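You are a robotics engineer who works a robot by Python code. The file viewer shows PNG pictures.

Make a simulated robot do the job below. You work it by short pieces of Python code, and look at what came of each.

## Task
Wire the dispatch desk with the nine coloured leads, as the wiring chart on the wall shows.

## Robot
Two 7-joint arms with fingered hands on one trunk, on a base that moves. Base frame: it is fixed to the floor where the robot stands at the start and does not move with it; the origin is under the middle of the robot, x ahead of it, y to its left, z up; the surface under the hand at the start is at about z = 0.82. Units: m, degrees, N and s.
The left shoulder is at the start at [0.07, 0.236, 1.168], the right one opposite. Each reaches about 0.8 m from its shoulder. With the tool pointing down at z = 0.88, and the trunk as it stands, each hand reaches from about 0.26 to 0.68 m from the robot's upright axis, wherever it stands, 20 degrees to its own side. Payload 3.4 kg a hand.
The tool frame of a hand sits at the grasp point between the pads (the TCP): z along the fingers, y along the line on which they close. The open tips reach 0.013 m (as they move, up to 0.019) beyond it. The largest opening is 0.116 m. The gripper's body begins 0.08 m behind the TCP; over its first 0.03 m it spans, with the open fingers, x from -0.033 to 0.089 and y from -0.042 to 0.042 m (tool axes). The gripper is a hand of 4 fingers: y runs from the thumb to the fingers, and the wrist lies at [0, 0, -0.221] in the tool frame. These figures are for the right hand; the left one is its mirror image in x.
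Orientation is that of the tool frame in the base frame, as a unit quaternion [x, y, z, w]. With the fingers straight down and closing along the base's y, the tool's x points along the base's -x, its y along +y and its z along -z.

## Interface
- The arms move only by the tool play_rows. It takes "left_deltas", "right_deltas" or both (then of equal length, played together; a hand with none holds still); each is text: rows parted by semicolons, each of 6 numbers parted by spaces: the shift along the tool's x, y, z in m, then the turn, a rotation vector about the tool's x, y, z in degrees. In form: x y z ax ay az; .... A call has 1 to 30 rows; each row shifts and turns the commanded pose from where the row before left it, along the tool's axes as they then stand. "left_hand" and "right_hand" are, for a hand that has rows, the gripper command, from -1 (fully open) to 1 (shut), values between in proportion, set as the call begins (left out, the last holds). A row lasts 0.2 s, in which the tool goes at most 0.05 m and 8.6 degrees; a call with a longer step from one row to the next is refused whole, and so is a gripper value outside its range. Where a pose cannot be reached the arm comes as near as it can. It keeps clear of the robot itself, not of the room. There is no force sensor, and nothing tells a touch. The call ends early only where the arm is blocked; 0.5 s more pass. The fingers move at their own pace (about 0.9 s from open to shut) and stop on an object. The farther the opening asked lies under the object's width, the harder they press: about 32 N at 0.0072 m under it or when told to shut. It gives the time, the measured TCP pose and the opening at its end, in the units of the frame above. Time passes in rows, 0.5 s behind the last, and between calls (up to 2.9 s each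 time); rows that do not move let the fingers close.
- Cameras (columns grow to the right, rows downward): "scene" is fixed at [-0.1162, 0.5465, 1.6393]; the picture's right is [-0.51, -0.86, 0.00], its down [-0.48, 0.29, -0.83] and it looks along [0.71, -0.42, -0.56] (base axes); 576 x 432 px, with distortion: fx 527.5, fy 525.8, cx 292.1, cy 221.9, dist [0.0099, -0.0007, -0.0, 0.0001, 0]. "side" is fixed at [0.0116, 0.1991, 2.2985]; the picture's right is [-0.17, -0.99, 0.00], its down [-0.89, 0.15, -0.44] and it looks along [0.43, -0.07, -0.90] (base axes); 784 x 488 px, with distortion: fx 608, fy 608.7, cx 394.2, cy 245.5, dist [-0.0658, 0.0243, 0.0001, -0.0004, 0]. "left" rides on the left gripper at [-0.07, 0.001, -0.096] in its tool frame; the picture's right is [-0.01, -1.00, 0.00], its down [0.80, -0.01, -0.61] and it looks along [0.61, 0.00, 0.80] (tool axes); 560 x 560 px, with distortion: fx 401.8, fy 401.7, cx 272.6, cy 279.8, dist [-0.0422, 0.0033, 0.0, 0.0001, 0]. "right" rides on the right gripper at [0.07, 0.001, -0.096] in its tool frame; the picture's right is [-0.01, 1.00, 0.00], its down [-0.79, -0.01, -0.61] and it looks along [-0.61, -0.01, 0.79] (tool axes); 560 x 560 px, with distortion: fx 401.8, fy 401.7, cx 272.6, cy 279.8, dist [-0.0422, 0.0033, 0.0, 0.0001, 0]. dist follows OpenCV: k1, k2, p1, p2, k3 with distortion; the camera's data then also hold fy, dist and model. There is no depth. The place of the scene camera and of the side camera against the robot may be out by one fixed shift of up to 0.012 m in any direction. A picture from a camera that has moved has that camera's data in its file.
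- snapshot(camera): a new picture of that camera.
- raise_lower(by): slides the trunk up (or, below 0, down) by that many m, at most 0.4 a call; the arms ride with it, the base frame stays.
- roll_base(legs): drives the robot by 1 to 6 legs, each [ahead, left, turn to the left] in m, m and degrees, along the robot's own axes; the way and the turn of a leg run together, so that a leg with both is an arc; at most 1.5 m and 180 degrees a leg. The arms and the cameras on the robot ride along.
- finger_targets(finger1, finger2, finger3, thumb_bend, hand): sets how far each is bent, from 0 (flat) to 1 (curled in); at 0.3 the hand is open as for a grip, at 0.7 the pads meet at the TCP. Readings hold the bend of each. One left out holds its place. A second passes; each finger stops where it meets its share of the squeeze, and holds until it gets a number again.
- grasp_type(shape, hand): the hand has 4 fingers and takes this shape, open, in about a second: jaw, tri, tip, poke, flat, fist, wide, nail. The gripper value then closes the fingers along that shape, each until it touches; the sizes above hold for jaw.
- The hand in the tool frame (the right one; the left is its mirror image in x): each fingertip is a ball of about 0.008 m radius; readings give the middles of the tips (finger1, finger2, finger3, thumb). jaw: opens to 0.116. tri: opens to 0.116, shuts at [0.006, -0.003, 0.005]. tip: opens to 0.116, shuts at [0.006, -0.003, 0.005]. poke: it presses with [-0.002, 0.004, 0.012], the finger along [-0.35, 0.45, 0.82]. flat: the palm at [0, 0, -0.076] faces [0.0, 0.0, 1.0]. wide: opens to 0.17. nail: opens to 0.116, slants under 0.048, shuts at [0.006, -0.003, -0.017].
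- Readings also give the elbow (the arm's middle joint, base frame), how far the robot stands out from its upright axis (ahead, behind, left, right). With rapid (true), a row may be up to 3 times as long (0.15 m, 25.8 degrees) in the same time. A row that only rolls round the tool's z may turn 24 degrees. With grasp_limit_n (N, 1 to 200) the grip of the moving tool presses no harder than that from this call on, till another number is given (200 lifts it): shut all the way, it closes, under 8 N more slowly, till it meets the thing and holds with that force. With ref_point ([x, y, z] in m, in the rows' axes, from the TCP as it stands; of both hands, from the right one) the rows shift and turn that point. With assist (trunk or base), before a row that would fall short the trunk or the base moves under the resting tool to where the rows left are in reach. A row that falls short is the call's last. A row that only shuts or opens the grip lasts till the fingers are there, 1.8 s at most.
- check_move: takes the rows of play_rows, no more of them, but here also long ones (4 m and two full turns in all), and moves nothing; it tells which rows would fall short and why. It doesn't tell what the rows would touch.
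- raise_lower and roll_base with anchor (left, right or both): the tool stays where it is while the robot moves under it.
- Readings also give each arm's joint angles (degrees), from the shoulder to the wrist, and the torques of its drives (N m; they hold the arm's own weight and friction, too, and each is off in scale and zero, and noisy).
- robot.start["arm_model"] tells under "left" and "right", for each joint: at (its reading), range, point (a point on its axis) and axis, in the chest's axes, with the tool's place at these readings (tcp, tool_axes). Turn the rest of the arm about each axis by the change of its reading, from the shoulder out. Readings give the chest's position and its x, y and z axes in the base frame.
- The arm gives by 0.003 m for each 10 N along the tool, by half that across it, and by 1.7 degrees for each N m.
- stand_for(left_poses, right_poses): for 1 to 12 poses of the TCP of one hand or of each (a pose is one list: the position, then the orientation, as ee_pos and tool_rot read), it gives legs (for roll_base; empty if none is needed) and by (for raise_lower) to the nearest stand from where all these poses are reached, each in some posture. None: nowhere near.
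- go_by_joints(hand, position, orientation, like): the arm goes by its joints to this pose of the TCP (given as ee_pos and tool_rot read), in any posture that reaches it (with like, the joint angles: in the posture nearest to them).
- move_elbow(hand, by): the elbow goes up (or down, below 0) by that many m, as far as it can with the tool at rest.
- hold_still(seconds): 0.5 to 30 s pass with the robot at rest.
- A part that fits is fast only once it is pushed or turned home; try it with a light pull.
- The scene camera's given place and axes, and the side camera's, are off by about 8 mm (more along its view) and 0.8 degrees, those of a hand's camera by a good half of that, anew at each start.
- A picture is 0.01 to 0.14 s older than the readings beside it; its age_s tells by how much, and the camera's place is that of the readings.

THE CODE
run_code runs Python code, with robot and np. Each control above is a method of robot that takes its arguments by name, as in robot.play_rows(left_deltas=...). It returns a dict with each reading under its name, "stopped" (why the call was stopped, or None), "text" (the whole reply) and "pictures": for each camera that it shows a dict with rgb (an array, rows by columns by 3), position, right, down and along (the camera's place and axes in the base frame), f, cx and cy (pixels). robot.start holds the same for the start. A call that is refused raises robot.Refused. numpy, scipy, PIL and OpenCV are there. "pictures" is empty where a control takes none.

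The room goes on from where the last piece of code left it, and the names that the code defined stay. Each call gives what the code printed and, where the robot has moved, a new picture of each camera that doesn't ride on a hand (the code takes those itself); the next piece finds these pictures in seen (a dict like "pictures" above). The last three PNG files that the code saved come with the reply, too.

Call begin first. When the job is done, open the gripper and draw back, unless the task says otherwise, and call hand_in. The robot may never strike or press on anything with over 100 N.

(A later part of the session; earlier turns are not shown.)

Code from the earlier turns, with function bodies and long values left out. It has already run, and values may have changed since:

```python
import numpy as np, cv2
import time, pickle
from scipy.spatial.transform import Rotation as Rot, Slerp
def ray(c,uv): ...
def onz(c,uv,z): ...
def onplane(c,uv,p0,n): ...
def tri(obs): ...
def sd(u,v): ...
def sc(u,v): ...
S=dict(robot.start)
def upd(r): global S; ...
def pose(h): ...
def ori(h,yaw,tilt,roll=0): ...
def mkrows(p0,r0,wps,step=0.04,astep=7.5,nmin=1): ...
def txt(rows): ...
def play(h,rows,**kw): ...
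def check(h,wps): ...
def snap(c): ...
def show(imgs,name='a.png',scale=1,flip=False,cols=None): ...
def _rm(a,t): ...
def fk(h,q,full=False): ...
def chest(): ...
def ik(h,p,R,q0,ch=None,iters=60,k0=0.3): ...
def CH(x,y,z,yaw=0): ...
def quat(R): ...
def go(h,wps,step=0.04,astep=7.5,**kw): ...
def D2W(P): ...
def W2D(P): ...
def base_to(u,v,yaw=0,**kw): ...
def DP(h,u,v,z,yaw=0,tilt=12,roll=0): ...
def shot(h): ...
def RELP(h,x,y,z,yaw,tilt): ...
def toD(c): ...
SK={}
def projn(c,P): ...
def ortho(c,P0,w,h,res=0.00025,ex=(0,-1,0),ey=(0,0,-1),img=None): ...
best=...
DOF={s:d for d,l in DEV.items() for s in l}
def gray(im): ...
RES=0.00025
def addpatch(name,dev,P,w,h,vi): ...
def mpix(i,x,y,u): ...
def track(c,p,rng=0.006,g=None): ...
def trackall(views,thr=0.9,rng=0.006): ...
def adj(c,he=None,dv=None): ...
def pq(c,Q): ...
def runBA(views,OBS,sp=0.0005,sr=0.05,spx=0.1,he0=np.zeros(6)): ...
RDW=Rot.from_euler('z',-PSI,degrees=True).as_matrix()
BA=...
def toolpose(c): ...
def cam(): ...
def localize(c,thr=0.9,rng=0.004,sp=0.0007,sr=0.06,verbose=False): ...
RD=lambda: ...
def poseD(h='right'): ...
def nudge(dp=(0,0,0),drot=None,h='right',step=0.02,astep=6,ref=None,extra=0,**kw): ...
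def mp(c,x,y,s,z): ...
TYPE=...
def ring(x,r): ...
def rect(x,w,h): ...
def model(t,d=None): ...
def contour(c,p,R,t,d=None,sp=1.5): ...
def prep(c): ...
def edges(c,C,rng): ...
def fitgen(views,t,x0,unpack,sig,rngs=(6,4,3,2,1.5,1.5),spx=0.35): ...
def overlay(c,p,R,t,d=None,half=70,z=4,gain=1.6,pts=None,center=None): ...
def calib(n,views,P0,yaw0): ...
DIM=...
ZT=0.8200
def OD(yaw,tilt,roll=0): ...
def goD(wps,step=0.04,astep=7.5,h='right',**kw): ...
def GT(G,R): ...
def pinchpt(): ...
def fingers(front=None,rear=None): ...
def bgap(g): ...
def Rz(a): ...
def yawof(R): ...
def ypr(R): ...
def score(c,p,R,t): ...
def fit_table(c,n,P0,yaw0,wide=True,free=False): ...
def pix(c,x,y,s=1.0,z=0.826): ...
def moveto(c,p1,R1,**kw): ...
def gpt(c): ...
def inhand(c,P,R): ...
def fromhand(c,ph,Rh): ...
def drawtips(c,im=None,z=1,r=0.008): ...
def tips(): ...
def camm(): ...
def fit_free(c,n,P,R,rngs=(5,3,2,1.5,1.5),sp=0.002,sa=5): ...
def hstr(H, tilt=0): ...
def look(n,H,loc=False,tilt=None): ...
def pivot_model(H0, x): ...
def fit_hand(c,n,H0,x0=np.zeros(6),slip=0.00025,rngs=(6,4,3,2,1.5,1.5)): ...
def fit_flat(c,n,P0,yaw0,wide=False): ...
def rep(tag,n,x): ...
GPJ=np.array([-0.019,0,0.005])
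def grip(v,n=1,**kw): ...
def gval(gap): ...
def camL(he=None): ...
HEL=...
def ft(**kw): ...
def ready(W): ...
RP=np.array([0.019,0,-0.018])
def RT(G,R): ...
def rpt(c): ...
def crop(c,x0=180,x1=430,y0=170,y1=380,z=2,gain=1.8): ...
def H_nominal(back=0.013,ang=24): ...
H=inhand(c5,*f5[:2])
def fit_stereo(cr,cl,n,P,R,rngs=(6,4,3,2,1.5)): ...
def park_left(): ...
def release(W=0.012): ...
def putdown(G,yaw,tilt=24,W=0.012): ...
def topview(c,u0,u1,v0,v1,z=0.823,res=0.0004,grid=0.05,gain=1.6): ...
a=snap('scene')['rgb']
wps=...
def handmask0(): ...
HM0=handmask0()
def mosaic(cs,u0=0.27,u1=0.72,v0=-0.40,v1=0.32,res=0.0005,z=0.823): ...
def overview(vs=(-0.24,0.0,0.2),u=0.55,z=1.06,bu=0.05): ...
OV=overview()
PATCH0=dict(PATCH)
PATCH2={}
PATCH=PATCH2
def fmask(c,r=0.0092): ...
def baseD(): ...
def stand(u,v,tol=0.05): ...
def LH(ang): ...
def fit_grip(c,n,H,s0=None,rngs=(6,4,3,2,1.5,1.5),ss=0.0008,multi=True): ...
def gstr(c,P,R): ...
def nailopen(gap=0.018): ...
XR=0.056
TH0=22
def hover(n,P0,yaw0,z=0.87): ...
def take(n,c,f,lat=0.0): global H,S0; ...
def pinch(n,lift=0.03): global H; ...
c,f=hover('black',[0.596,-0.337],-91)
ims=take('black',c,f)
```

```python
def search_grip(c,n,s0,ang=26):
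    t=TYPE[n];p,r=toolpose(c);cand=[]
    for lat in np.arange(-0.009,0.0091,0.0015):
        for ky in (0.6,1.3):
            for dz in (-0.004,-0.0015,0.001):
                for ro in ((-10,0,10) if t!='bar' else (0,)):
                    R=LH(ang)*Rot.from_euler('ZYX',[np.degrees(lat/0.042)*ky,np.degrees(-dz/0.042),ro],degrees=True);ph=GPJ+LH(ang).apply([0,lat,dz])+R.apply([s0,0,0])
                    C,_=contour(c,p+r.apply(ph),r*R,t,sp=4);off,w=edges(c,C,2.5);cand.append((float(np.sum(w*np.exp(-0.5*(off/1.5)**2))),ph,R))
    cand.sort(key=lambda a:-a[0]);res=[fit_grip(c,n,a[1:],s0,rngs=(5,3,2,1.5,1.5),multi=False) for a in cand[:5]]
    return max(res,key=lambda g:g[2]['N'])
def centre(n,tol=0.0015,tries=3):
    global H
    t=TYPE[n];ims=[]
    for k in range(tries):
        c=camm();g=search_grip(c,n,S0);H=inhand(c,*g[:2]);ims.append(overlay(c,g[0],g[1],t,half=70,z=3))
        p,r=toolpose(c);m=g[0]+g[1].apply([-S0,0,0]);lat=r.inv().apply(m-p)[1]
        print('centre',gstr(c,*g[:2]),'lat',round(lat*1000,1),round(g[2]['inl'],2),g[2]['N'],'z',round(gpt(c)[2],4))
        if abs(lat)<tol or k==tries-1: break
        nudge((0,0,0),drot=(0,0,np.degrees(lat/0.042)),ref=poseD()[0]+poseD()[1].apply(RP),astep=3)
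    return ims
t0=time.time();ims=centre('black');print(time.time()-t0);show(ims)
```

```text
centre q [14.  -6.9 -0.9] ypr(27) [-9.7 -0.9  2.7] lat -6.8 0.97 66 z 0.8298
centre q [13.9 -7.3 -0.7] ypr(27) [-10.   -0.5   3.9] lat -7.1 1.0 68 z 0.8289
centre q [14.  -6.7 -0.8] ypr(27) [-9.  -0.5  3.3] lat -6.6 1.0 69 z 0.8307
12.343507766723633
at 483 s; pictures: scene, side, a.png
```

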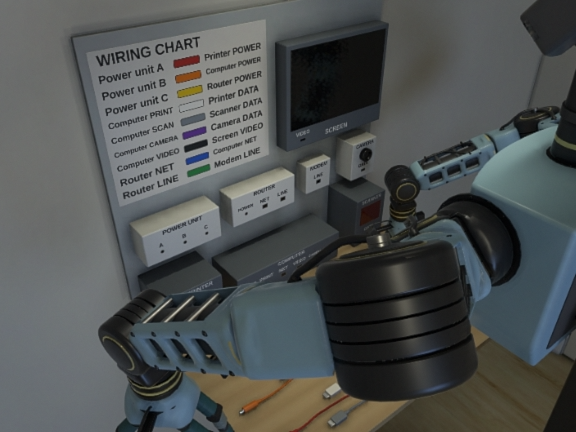

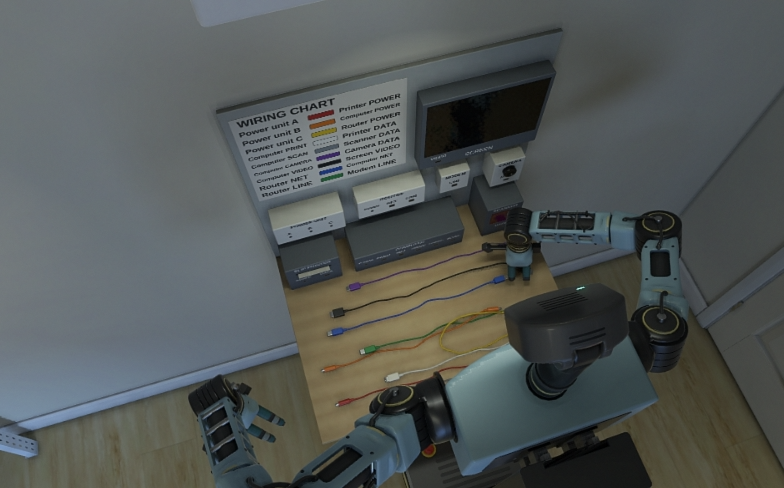

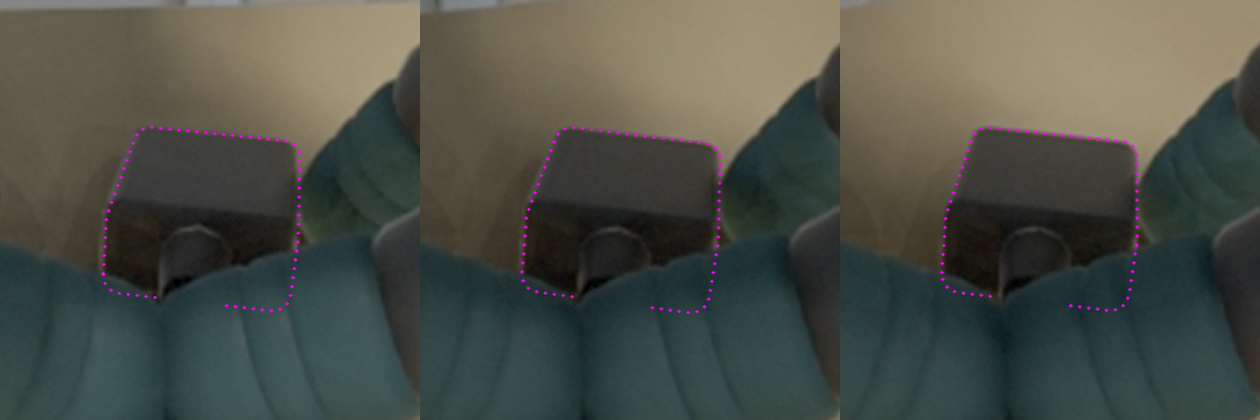

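```python
W=DIM['hdmi'][1]/1000
b=bgap(W+0.001);ft(finger2=b,finger3=b);print(tips())
ims=centre('black',tries=1)
ims+=pinch('black');show(ims)
```

```text
[[18.7, 7.5, -16.7], [-18.8, 19.2, 5.5], [-19.0, -20.2, 4.8], [19.1, -5.0, -17.9]]
centre q [13.9 -2.2 -0.9] ypr(27) [-0.5  0.   0.5] lat -2.2 0.92 61 z 0.8305
held q [13.8 -0.5 -2.1] ypr(27) [0.  1.6 0. ] 1.0 38 [[18.7, 7.5, -16.7], [-19.4, 15.4, 5.9], [-18.7, -16.6, 6.8], [19.1, -5.0, -17.9]]
at 486 s; pictures: scene, side, a.png
```

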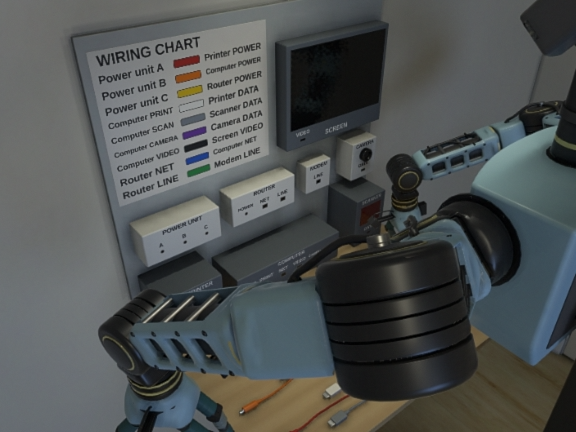

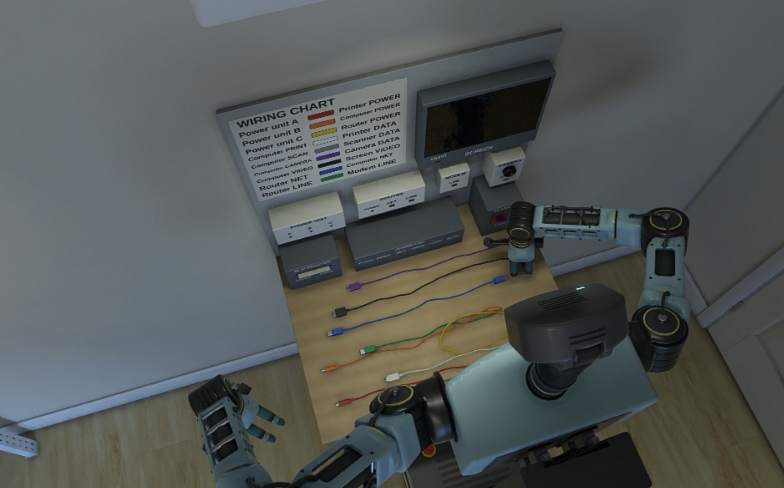

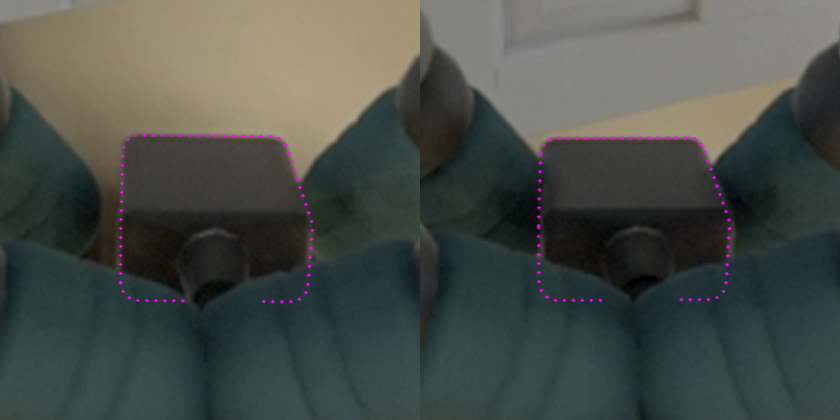

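```python
RREL=0.00355
def samples(c,p,R,t,arc=True):
    C,_=contour(c,p,R,t);M=model(t);n0=len(M[0]);A=np.vstack(M[:2]);o=C[:,0].astype(int)*n0
    X=A[C[:,1].astype(int)+o]*(1-C[:,3:4])+A[C[:,2].astype(int)+o]*C[:,3:4]
    if arc and R.inv().apply(c['position']-p)[0]<-0.05:
        up=R.inv().apply(c['position']-p);a0=np.arctan2(up[2],up[1]);a=a0+np.radians(np.linspace(-80,80,19));L=DIM[t][0]/1000
        Y=np.c_[np.full(len(a),-L),RREL*np.cos(a),RREL*np.sin(a)];q=projn(c,R.apply(Y)+p);tg=np.gradient(q,axis=0);n=np.c_[tg[:,1],-tg[:,0]];n/=np.linalg.norm(n,axis=1)[:,None]
        C=np.vstack([C,np.c_[np.full(len(a),2),np.zeros((len(a),3)),q,n]]);X=np.vstack([X,Y])
    return C,X
def edges2(c,C,rng):
    off,w=edges(c,C,rng);k=C[:,0]==2
    if k.any():
        im=prep(c)
        c2=dict(c);c2['lin']=im*2.5;o2,w2=edges(c2,C[k],min(rng,2.5));off[k]=o2;w[k]=w2
    return off,w
def fitpose(c,t,x0,un,sig,rngs,spx=0.6,xs=None):
    x0=np.array(x0,float);x=x0.copy() if xs is None else np.array(xs,float);sig=np.array(sig,float)
    for rng in rngs:
        p,R=un(x);C,X=samples(c,p,R,t);off,W=edges2(c,C,rng);E=C[:,4:6]+off[:,None]*C[:,6:8]
        def f(x):
            p,R=un(x);return ((projn(c,R.apply(X)+p)-E)*C[:,6:8]).sum(1)
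        for it in range(3):
            r=f(x);J=np.array([(f(x+np.eye(len(x))[k]*sig[k]*1e-3)-r)/1e-3 for k in range(len(x))]).T
            w=W/(1+(r/max(0.4,rng*0.25))**2)/spx**2/3
            Hm=J.T@(J*w[:,None])+np.eye(len(x));x=x-sig*np.linalg.solve(Hm,J.T@(w*r)+(x-x0)/sig)
    r=f(x);g=(W>0.2)&(np.abs(r)<0.8)
    return x,dict(sd=np.sqrt(np.diag(np.linalg.inv(Hm)))*sig,N=int(g.sum()),inl=g.sum()/max(1,(W>0.2).sum()),narc=int((g&(C[:,0]==2)).sum()),E=E[g])
def fit_grip(c,n,H,s0=None,rngs=(5,3,2,1.5,1.5),ss=0.0006,multi=True):
    t=TYPE[n];p,r=toolpose(c);Rh=H[1];q=Rh.inv().apply(H[0]-GPJ)
    if s0 is not None: q[0]=s0
    def un(x):
        R=Rh*Rot.from_rotvec(np.radians(x[3:6]));return p+r.apply(GPJ+R.apply(x[:3])),r*R
    bst=None
    for dz,da in ((0,0),(0.0012,0),(-0.0012,0),(0,4),(0,-4)) if multi else ((0,0),):
        x,info=fitpose(c,t,np.r_[q,0,0,0],un,[ss,0.002,0.002,4 if t!='bar' else 0.01,5,5],rngs,xs=np.r_[q+[0,0,dz],0,da,0])
        if bst is None or info['N']>bst[1]['N']+2: bst=(x,info)
        if info['inl']>0.92 and info['narc']>10: break
    x,info=bst;P,R=un(x);return P,R,info
def overlay(c,p,R,t,d=None,half=70,z=4,gain=1.8,pts=None,center=None):
    C,X=samples(c,p,R,t);u=projn(c,p+R.apply([-0.012,0,0])) if center is None else center
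    x0,y0=int(u[0])-half,int(u[1])-half
    Mx=np.array([[z,0,-x0*z+(z-1)/2],[0,z,-y0*z+(z-1)/2]],float)
    im=cv2.warpAffine(np.clip(255*(c['rgb']/255.)**(1/gain),0,255).astype(np.uint8),Mx,(2*half*z,2*half*z),flags=cv2.INTER_CUBIC)
    for q in C[::2,4:6]:
        v=Mx@np.r_[q,1];cv2.circle(im,(int(v[0]*16),int(v[1]*16)),14,(255,0,255),-1,cv2.LINE_AA,4)
    for q in (pts if pts is not None else []):
        v=Mx@np.r_[q,1];cv2.circle(im,(int(v[0]*16),int(v[1]*16)),20,(0,255,255),-1,cv2.LINE_AA,4)
    return np.ascontiguousarray(im[::-1,::-1])
def tool_for(Pp,Rp=Rot.identity()):
    r=Rp*H[1].inv();return np.array(Pp)-r.apply(H[0]),r
def see(n,sock=None):
    global H
    c=localize(camm(),thr=0.9,rng=0.003);g=fit_grip(c,n,H,S0);H=inhand(c,*g[:2]);return c,g
c,g=see('black');print(gstr(c,*g[:2]),g[2]['N'],g[2]['narc'],g[2]['sd'])
nudge((0,0.03,0.05))
goD([GT([0.60,-0.22,0.93],OD(-60,15))],step=0.025)
base_to(0.17,0.03)
print(pinchpt())
sk=SK['cVIDEO']
goD([tool_for([0.65,sk[1],0.90]),tool_for([0.675,sk[1],sk[2]])],step=0.02,astep=6);print(S['right_joint angles'])
c,g=see('black');print(c['n'],c['rms'],c['dv'],gstr(c,*g[:2]),g[0]-sk,ypr(g[1]),g[2]['N'],g[2]['narc'])
goD([(np.array([0.52,0.34,0.98]),ori('left',-55,15)),(np.array([0.615,0.09,0.885]),ori('left',-72,25))],h='left');print(S['left_joint angles'])
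cl=camL(HEL)
show([c['rgb'][::-1,::-1],overlay(c,*g[:2],'hdmi'),overlay(cl,*g[:2],'hdmi')])
```

```text
q [13.8 -0.7 -1.8] ypr(27) [0.6 2.9 0.2] 55 17 [0.0006 0.0002 0.0002 0.7702 0.3468 0.6397]
[ 0.6144 -0.0875  0.9298]
[79.6, 29.1, -120.4, 105.8, 34.4, -61.6, 13.0]
7 0.03268032957748525 [ 0.0003 -0.0001 -0.0003 -0.0005 -0.0004  0.0003] q [13.9 -1.  -1. ] ypr(27) [-0.6  0.6  0. ] [-0.0313  0.0008  0.0019] [-1.04 -2.36 -0.  ] 40 16
[37.8, 36.8, -60.3, 104.5, -122.5, 69.0, 72.0]
at 500 s; pictures: scene, side, a.png
```

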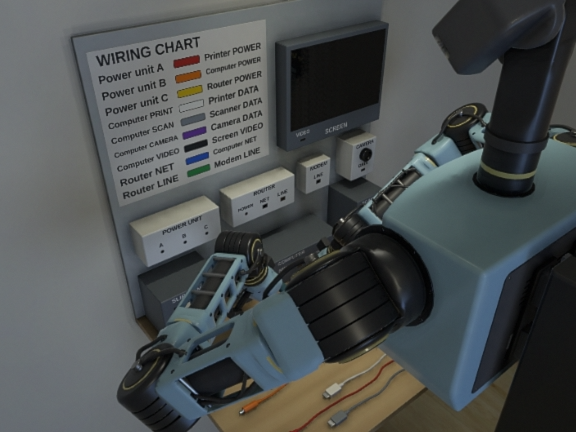

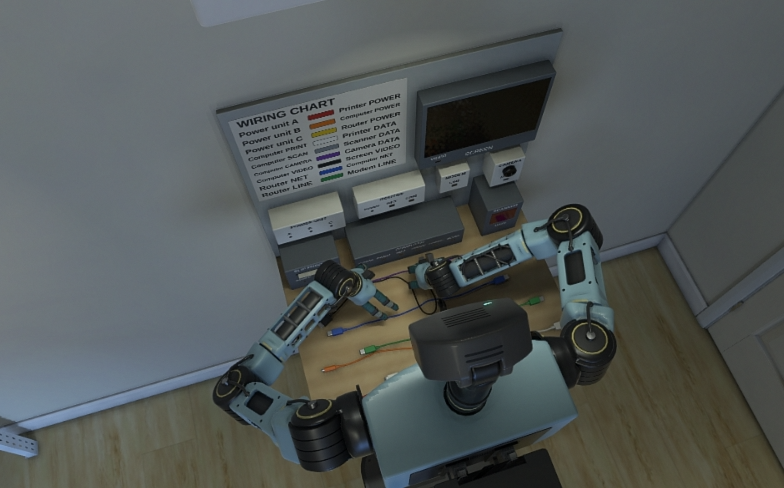

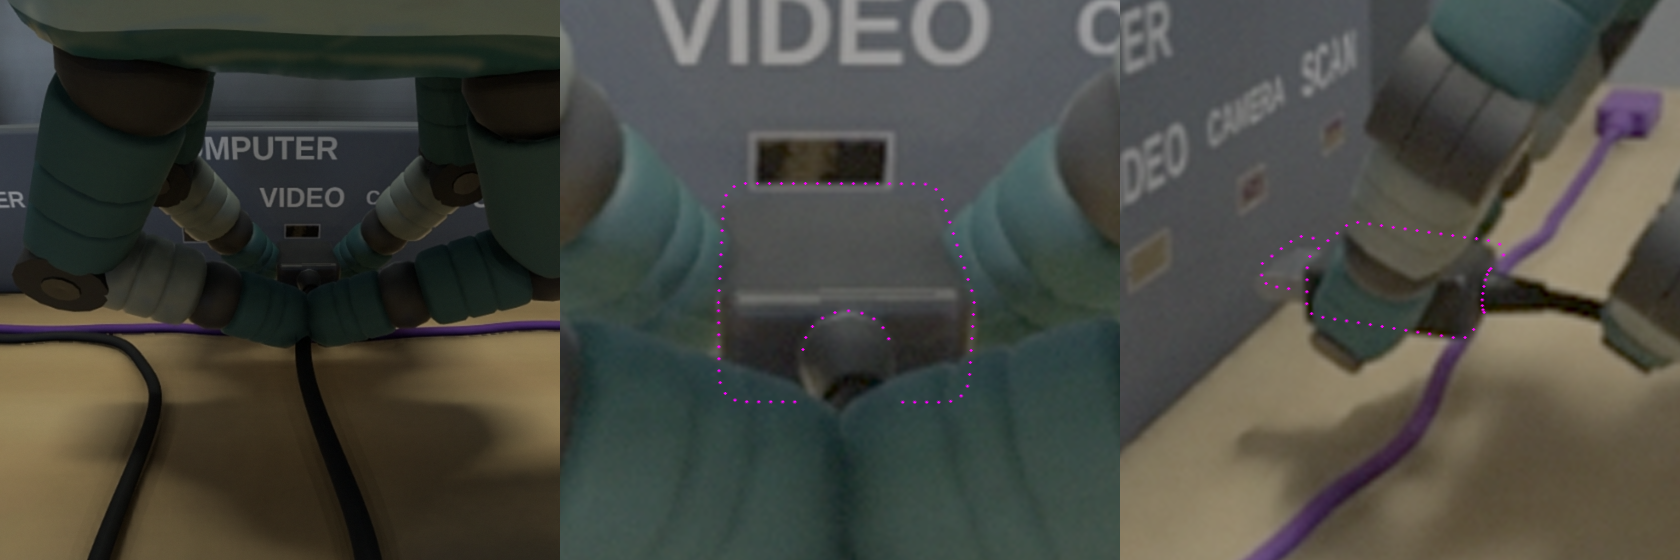

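```python
import inspect
COSMIN=0.55
def track(c,p,rng=0.006,g=None):
    P=p['P']; d=P-c['position']; dist=np.linalg.norm(d)
    if d[0]/dist<COSMIN: return None
    cs=P+np.array([[0,a*p['w']/2,b*p['h']/2] for a in(-1,1) for b in(-1,1)])
    uv=projn(c,cs)
    if (uv<3).any() or (uv>556).any() or d@c['along']<0.03: return None
    I=gray(ortho(c,P,p['w']+2*rng,p['h']+2*rng,RES))
    s=max(0.5,dist/401/RES*0.5);k=np.hypot(d[0],d[1])/d[0]
    T=cv2.GaussianBlur(p['T'],(0,0),sigmaX=s*k,sigmaY=s); I=cv2.GaussianBlur(I,(0,0),0.8)
    M=cv2.matchTemplate(I,T,cv2.TM_CCOEFF_NORMED); y,x=np.unravel_index(M.argmax(),M.shape)
    if not(0<x<M.shape[1]-1 and 0<y<M.shape[0]-1): return None
    sx=0.5*(M[y,x-1]-M[y,x+1])/(M[y,x-1]-2*M[y,x]+M[y,x+1]);sy=0.5*(M[y-1,x]-M[y+1,x])/(M[y-1,x]-2*M[y,x]+M[y+1,x])
    dx=(x+sx-(M.shape[1]-1)/2)*RES;dy=(y+sy-(M.shape[0]-1)/2)*RES
    return projn(c,P+[0,-dx,-dy]),float(M[y,x])
def othermask(cl,cr,r=0.009):
    p,R=toolpose(cr);m=np.zeros((560,560),np.uint8)
    for i in (0,1):
        t=cr['tips'][i];d=np.array([0,0.74,-0.67]) if t[2]<-0.009 else np.array([0,0.5,-0.86])
        for s in np.arange(-0.002,0.05,0.003):
            P=p+R.apply(t+s*d);u=projn(cl,P);dd=(P-cl['position'])@cl['along'];cv2.circle(m,(int(round(u[0])),int(round(u[1]))),int((r+max(s,0)*0.08)/dd*402),1,-1)
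    return m
def seeL(cr):
    global COSMIN
    COSMIN=0.28;cl=localize(camL(HEL),thr=0.88,rng=0.006,sp=0.0015,sr=0.1);COSMIN=0.55;cl['mask']=othermask(cl,cr);return cl
cl=seeL(c);print(cl['n'],cl['rms'],cl['dv'])
c=localize(camm(),rng=0.003)
Rh=LH(27)*Rot.from_euler('ZYX',[0,2.9,0],degrees=True);H=(GPJ+Rh.apply([0.0138,-0.001,-0.0018]),Rh)
P,R=fromhand(c,*H);print('mono earlier',P-sk,ypr(R))
x,info=fitgen([cl],'hdmi',np.zeros(3),lambda x,i:(cl,P+[x[0],0,x[1]],R*Rot.from_euler('y',x[2],degrees=True),None),[0.003,0.003,5],rngs=(4,3,2,1.5))
print('left view says',x,info['sd'])
show([overlay(c,P,R,'hdmi',half=55,z=5),overlay(cl,P,R,'hdmi',half=55,z=5,gain=2.5),overlay(cl,P+[x[0],0,x[1]],R*Rot.from_euler('y',x[2],degrees=True),'hdmi',half=55,z=5,gain=2.5)])
```

```text
29 0.06982602415181717 [-0.0013 -0.0011  0.0014 -0.0021  0.0001  0.    ]
mono earlier [-0.0314  0.0005  0.0005] [-0.53  0.    0.13]
left view says [-0.0008 -0.0002  0.9379] [0.0002 0.0001 0.4199]
at 500 s; pictures: a.png
```

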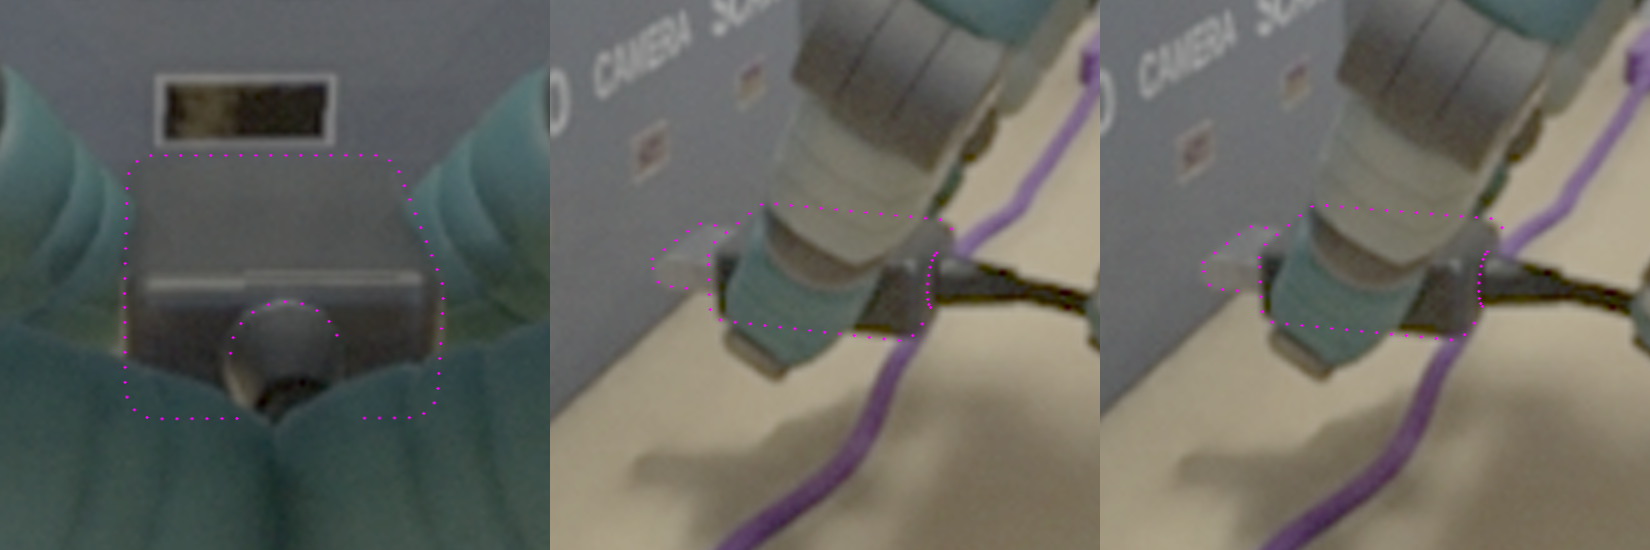

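```python
H=inhand(c,P+[x[0],0,x[1]],R*Rot.from_euler('y',x[2],degrees=True));S0=0.013
def where():
    c=localize(camm(),rng=0.003);P,R=fromhand(c,*H);return c,P,R
def tiperr(n,P,R,sk): return P+R.apply([DIM[TYPE[n]][4]/1000,0,0])-sk
def align(n,sock,gap,tol=0.00035,tries=6,rot=True,verbose=True,off=(0,0)):
    sk=SK[sock]+[0,off[0],off[1]];tl=DIM[TYPE[n]][4]/1000
    for k in range(tries+1):
        c,P,R=where();e=tiperr(n,P,R,sk);a=np.degrees(R.as_rotvec())
        if TYPE[n]=='bar': d=R.apply([1,0,0]);a=np.degrees(np.cross([1,0,0],d))
        du=-gap-(P[0]-sk[0])
        ok=np.abs(e[1:]).max()<tol and abs(du)<0.0008 and (not rot or np.abs(a).max()<0.7)
        if ok or k==tries: break
        g=1.0 if np.abs(e[1:]).max()>0.001 else 0.75
        nudge((du,-g*e[1],-g*e[2]),drot=-a if rot and np.abs(a).max()>0.4 else None,ref=poseD()[0]+(e+sk-toolpose(c)[0]))
    if verbose: print('align',k,'n',c['n'],'gap',round((sk[0]-P[0])*1000,1),'tip err',(e[1:]*1000).round(2),'ang',a.round(1))
    return c,P,R
def leftfit(cl,n,P,R):
    x,info=fitgen([cl],TYPE[n],np.zeros(3),lambda x,i:(cl,P+[x[0],0,x[1]],R*Rot.from_euler('y',x[2],degrees=True),None),[0.003,0.003,5],rngs=(4,3,2,1.5));return x
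c,P,R=align('black','cVIDEO',0.020);c,P,R=align('black','cVIDEO',0.0115)
ims=[]
for k in range(4):
    e=tiperr('black',P,R,sk);nudge((0.0017,-0.6*e[1],-0.6*e[2]))
    c,P,R=where();cl=seeL(c);x=leftfit(cl,'black',P,R)
    print('gap',round((sk[0]-P[0])*1000,1),'err',(tiperr('black',P,R,sk)[1:]*1000).round(2),ypr(R),'left',(x[:2]*1000).round(1),x[2].round(1),S['right_joint torques'])
    if k in(1,3): ims+=[overlay(c,P,R,'hdmi',half=55,z=4),overlay(cl,P,R,'hdmi',half=55,z=4,gain=2.5)]
show(ims)
```

```text
align 1 n 7 gap 20.6 tip err [0.25 0.04] ang [-0.2 -0.1  0. ]
align 1 n 7 gap 11.3 tip err [ 0.32 -0.06] ang [-0.1 -0.2  0.1]
gap 10.4 err [ 0.73 -0.61] [-0.05 -0.18 -0.19] left [ 0.5 -0.1] 0.3 [15.66, 0.55, 3.84, 0.21, -0.27, -0.08, 0.13]
gap 8.8 err [ 0.97 -0.06] [ 0.03 -0.08 -0.13] left [ 0.  -0.1] 0.1 [16.63, 1.47, 3.73, -0.42, -0.35, 0.01, 0.15]
gap 7.8 err [-0.17  0.69] [ 0.1  -0.1  -0.17] left [0.3 0.5] -1.0 [17.51, 1.12, 4.29, -0.78, -0.56, -0.19, 0.11]
gap 7.0 err [-0.2   0.34] [ 0.12 -0.16 -0.22] left [0.3 0.4] -0.7 [17.52, 0.32, 5.08, -1.21, -0.91, -0.07, 0.09]
at 504 s; pictures: scene, side, a.png
```

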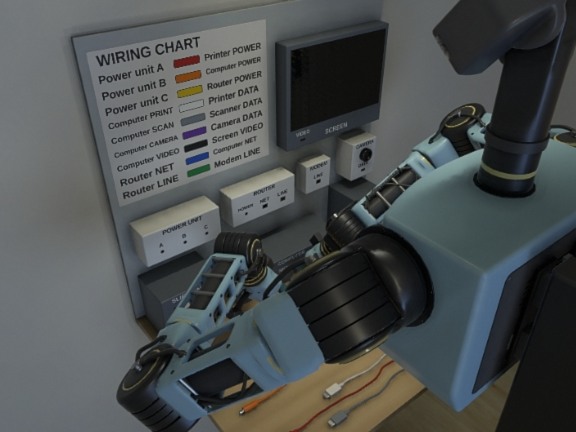

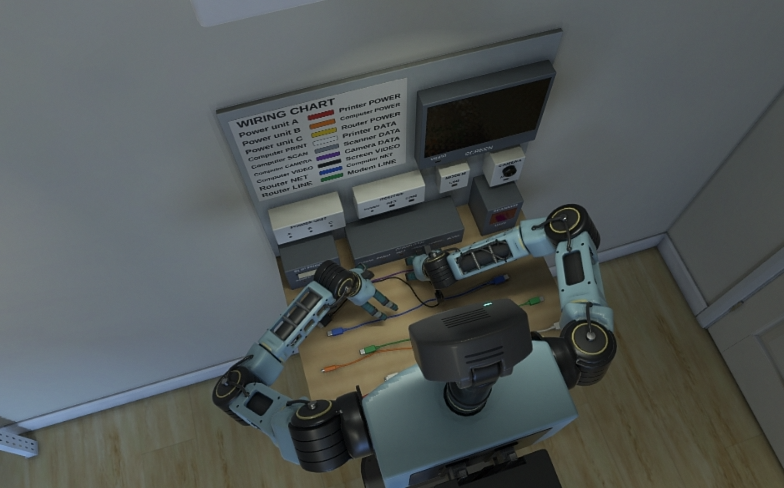

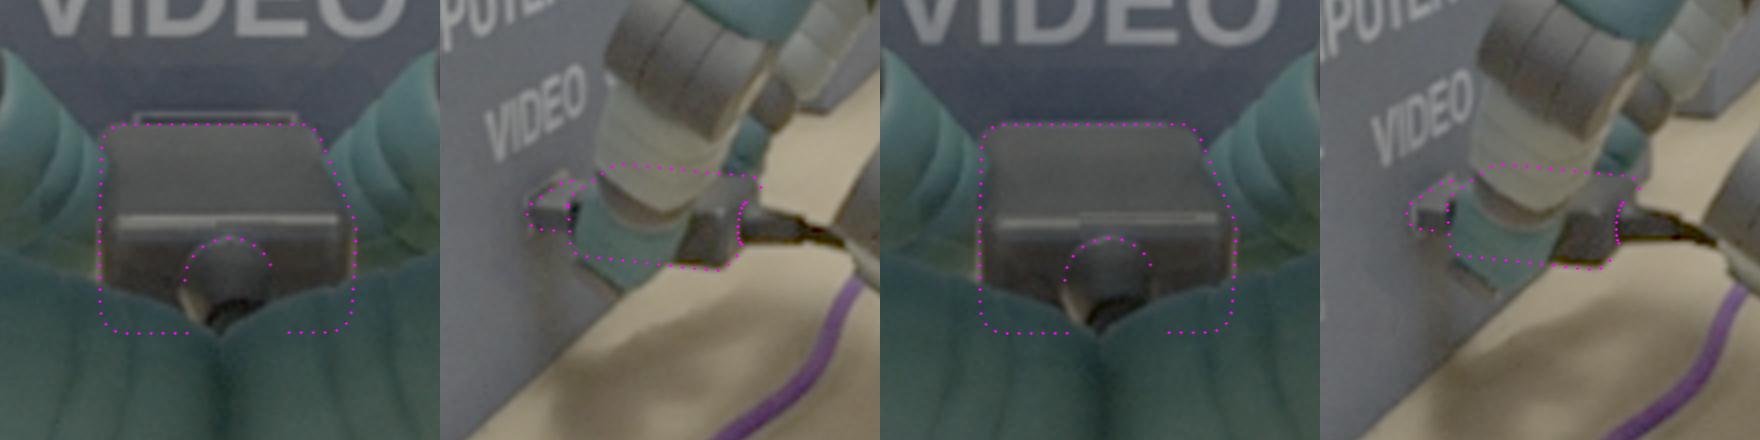

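```python
def force(tau0):
    q=S['right_joint angles'];pp,RR,pts,axs=fk('right',q,True);pp=pp+RR@GPJ;J=np.cross(axs,pp-pts)
    w=1/np.array([0.8,0.8,0.5,0.4,0.1,0.1,0.1]);F=np.linalg.lstsq(J*w[:,None],(np.array(S['right_joint torques'])-tau0)*w,rcond=None)[0]
    return RDW@chest()[1]@F
tau0=np.array([15.66,0.55,3.84,0.21,-0.27,-0.08,0.13]);print(force(tau0))
ims=[]
for k in range(6):
    e=tiperr('black',P,R,sk);nudge((0.0017,-0.3*e[1],-0.3*e[2]))
    c,P,R=where();cl=seeL(c);x=leftfit(cl,'black',P,R);F=force(tau0)
    print('gap',round((sk[0]-P[0])*1000,1),'err',(tiperr('black',P,R,sk)[1:]*1000).round(2),ypr(R),'left',(x[:2]*1000).round(1),x[2].round(1),'F',F.round(1))
    if k in(2,5) or F[0]>14: ims+=[overlay(c,P,R,'hdmi',half=55,z=4),overlay(cl,P,R,'hdmi',half=55,z=4,gain=2.5)]
    if F[0]>14: break
show(ims)
```

```text
[ 4.1637  0.6732 -0.0301]
gap 6.3 err [-0.11  0.09] [ 0.08 -0.16 -0.18] left [-0.3  0.6] -1.1 F [4.6 1.  0.4]
gap 5.2 err [0.01 0.01] [ 0.02  0.02 -0.08] left [-0.5  0.2] -0.0 F [ 7.5  1.7 -1.2]
gap 4.4 err [-0.13 -0.33] [ 0.11 -0.19 -0.13] left [-0.4 -0. ] 0.2 F [ 8.7  0.7 -0.9]
gap 3.5 err [-0.11  0.43] [-0.05 -0.09 -0.06] left [-0.6 -1.1] 3.6 F [9.5 0.8 0.7]
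gap 0.2 err [-0.12  0.29] [ 0.11  0.03 -0.14] left [-0.4  0.7] -0.5 F [7.4 0.8 0.2]
gap -0.7 err [-0.09  0.18] [ 0.06 -0.08 -0.22] left [-0.8  0.9] -1.1 F [ 8.5  0.6 -0.3]
at 507 s; pictures: scene, side, a.png
```

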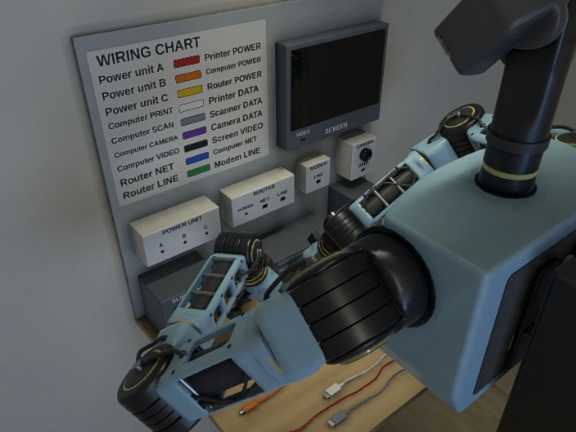

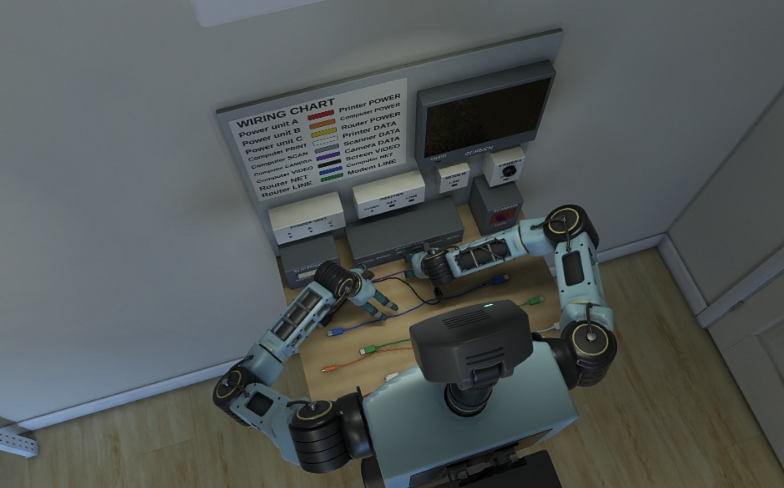

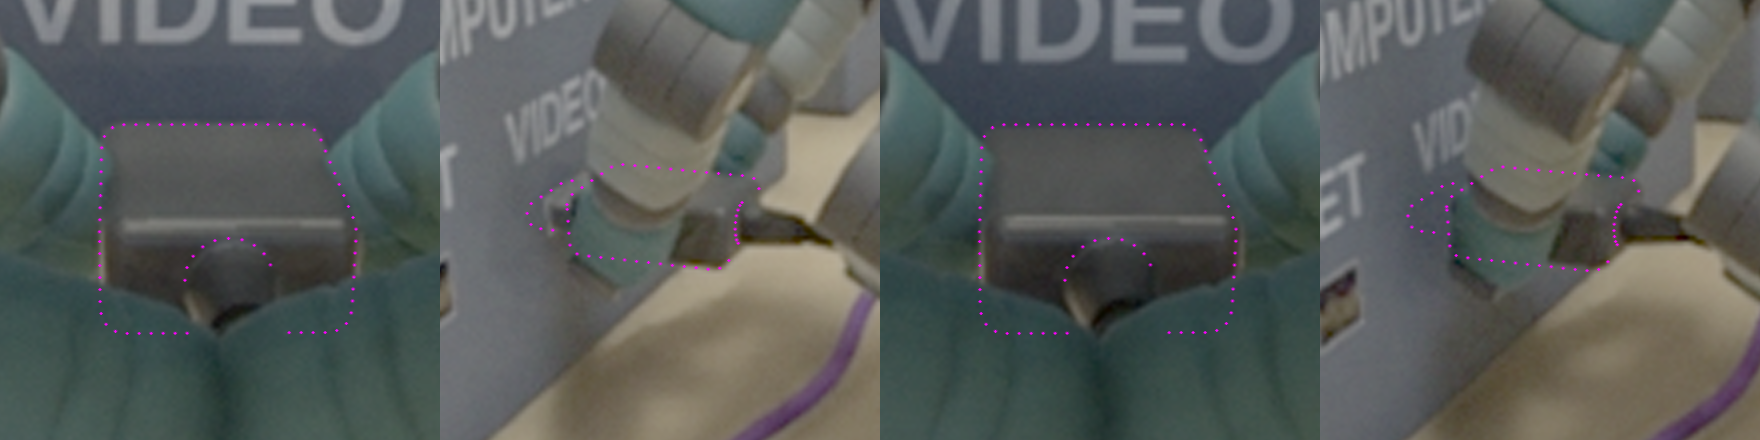

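```python
def stat(tag,n,left=False):
    global c,P,R
    c,P,R=where();F=force(tau0);s=''
    if left:
        global cl
        cl=seeL(c);x=leftfit(cl,n,P,R);s='left %s %.1f'%((x[:2]*1000).round(1),x[2])
    print(tag,'gap',round((sk[0]-P[0])*1000,1),'err',(tiperr(n,P,R,sk)[1:]*1000).round(2),'F',F.round(1),s);return F
for d in (0.0015,0.0012,-0.002,-0.002,-0.002,-0.0015):
    nudge((d,0,0));F=stat(d,'black',True)
    if F[0]<-3: break
show([overlay(c,P,R,'hdmi',half=55,z=4),overlay(cl,P,R,'hdmi',half=55,z=4,gain=2.5)])
```

```text
0.0015 gap -1.2 err [0.11 0.17] F [9.3 0.6 2.4] left [-1.1  0.7] -0.6
0.0012 gap -1.3 err [0.19 0.13] F [10.6  0.4  1.6] left [-0.9  3.3] -7.9
-0.002 gap -1.3 err [0.18 0.11] F [10.3 -0.3  1.8] left [-1.2  0.8] -0.5
-0.002 gap -1.0 err [0.19 0.15] F [ 8.4 -0.1  0.5] left [-0.9  0.7] -0.4
-0.002 gap -0.8 err [0.14 0.2 ] F [ 6.  -0.7 -0.1] left [-0.6  0.9] -1.3
-0.0015 gap -0.1 err [0.11 0.31] F [ 3.2 -1.1  0. ] left [0.1 0.6] -1.1
at 510 s; pictures: scene, side, a.png
```

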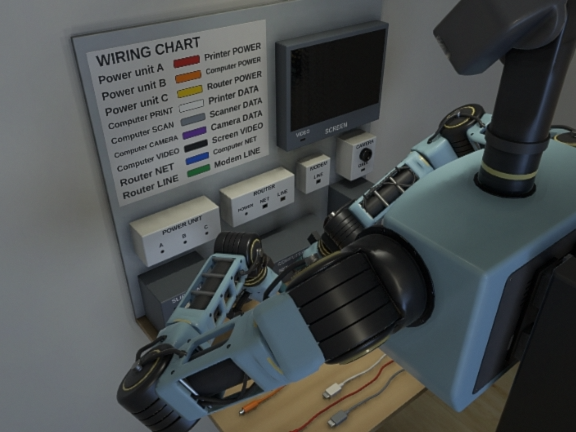

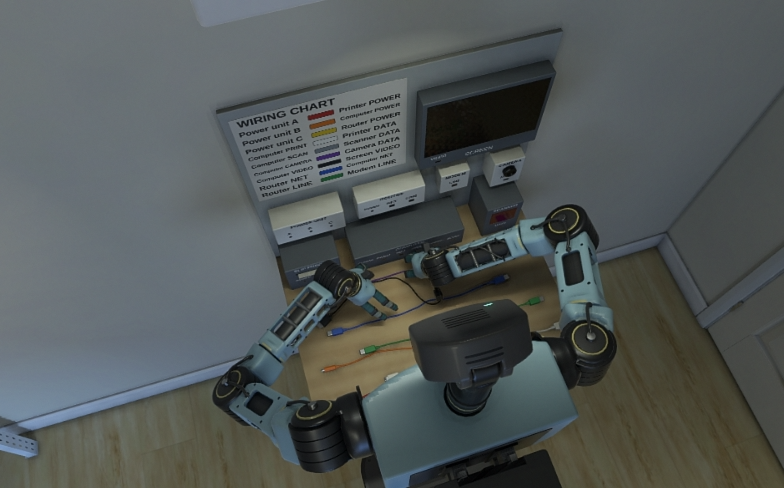

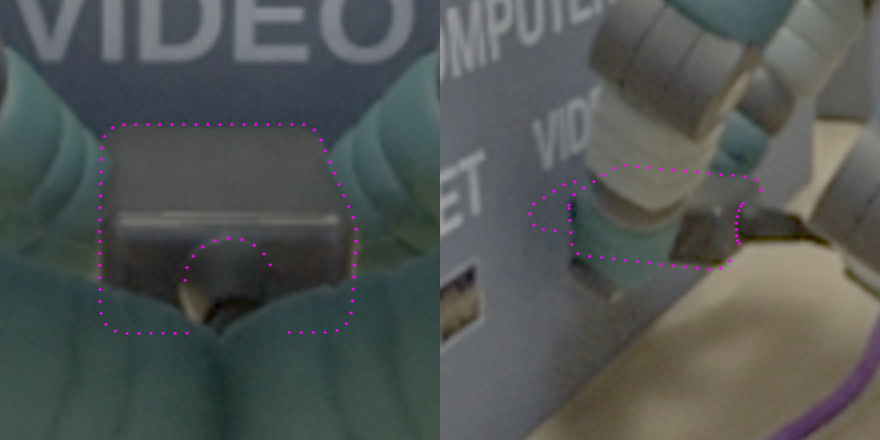

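```python
for d in (-0.002,-0.002,-0.0015):
    nudge((d,0,0));F=stat(d,'black',True)
    if F[0]<-3: break
nudge((0.003,0,0));F=stat('back','black',True)
release(0.021);print(tips())
nudge((-0.015,0,0.03))
c=localize(camm(),rng=0.003);cl=seeL(c);cl['mask']=None
x=leftfit(cl,'black',sk,Rot.identity());print('seated offset',x)
show([overlay(c,sk,Rot.identity(),'hdmi',half=55,z=4),overlay(cl,sk,Rot.identity(),'hdmi',half=55,z=4,gain=2.5),cl['rgb'][::-1,::-1]])
```

```text
-0.002 gap 0.4 err [0.14 0.09] F [ 0.3 -0.6 -3.2] left [0.4 0.4] 0.1
-0.002 gap 0.8 err [ 0.   -0.19] F [-2.3 -0.1 -4.3] left [0.9 0.6] -1.5
-0.0015 gap 1.0 err [-0.1  -0.25] F [-4.5  0.3 -4.4] left [0.9 0.4] -1.1
back gap 0.9 err [ 0.01 -0.11] F [-1.8  1.5 -3.8] left [0.6 0.2] -0.4
[[19.3, 22.7, -17.4], [-19.4, 21.1, -17.1], [-18.7, -21.6, -16.6], [19.1, -22.4, -16.3]]
seated offset [-0.0003  0.0001 -0.5848]
at 515 s; pictures: scene, side, a.png
```

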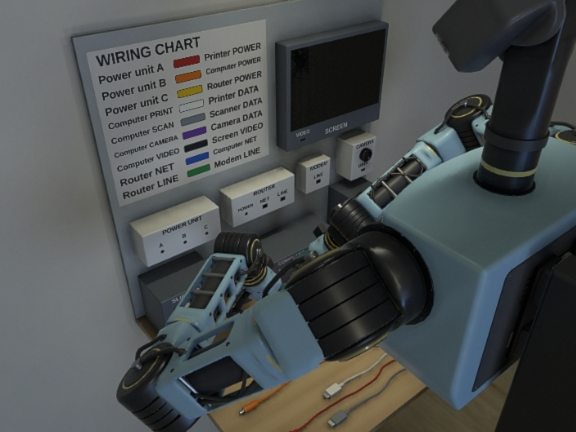

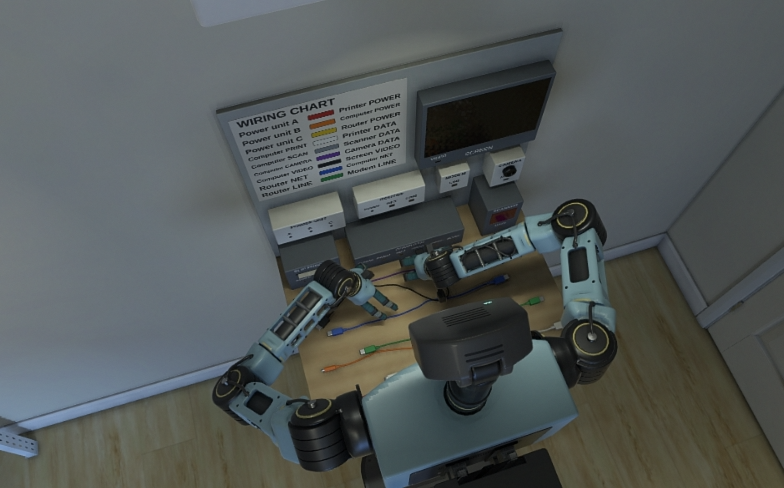

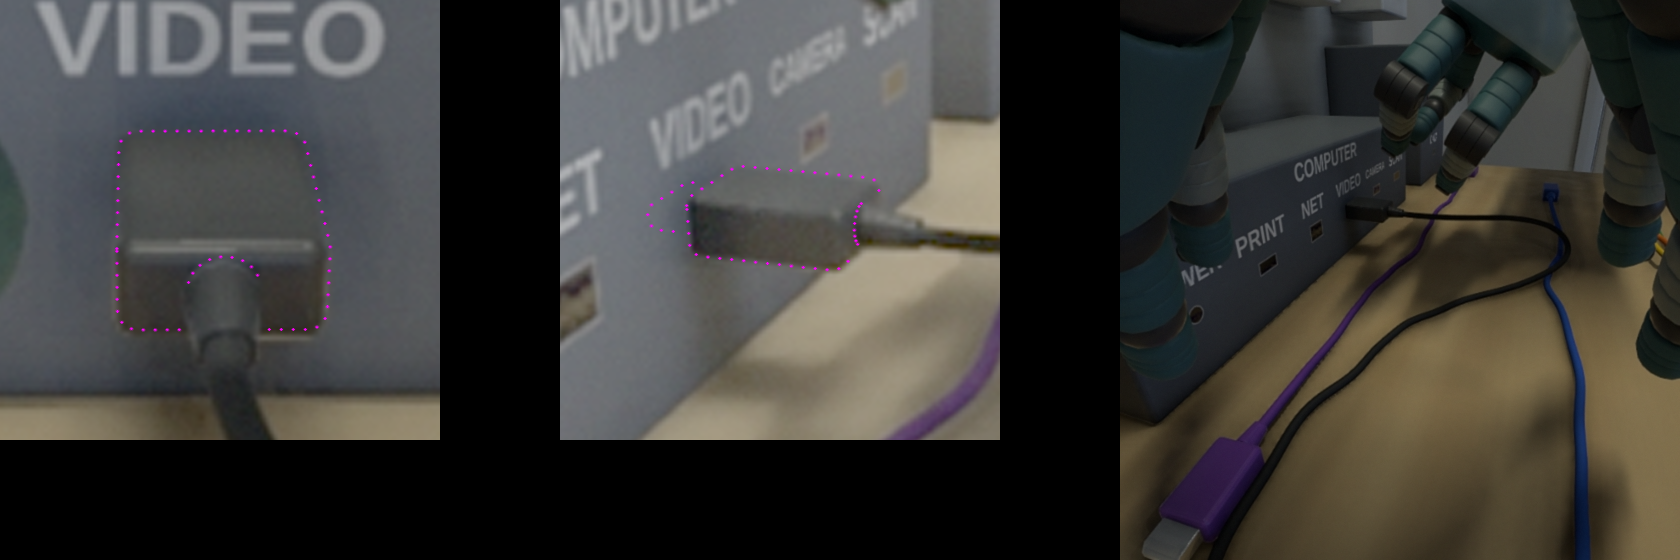

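```python
DONE={'cVIDEO':'black'}
nudge((-0.04,0,0.08))
goD([(np.array([0.56,0.16,0.98]),ori('left',-65,20))],h='left');park_left()
def overview(vs=(-0.2,0.15),u=0.50,z=1.10,bu=0.03,tilt=-22):
    p,r=poseD()
    if p[2]<0.97: goD([(p*[1,1,0]+[0,0,0.98],r)])
    if S['right_bend'][1]>0.05 or S['right_bend'][0]>0.05: fingers(front=0,rear=0)
    cs=[];b=baseD()
    for v in sorted(vs,key=lambda v:abs(b[1]-0.22-v)):
        b=baseD()
        if abs(b[1]-0.22-v)>0.10 or abs(b[0]-bu)>0.05: base_to(bu,v+0.22)
        goD([(np.array([u,v,z]),OD(0,tilt))]);cs.append(localize(cam()))
    return cs
OV=overview();show([mosaic(OV,res=0.0006)])
```

```text
left [41.8, 136.5, -73.0, 123.3, -64.5, 54.7, 28.5]
at 532 s; pictures: scene, side, a.png
```

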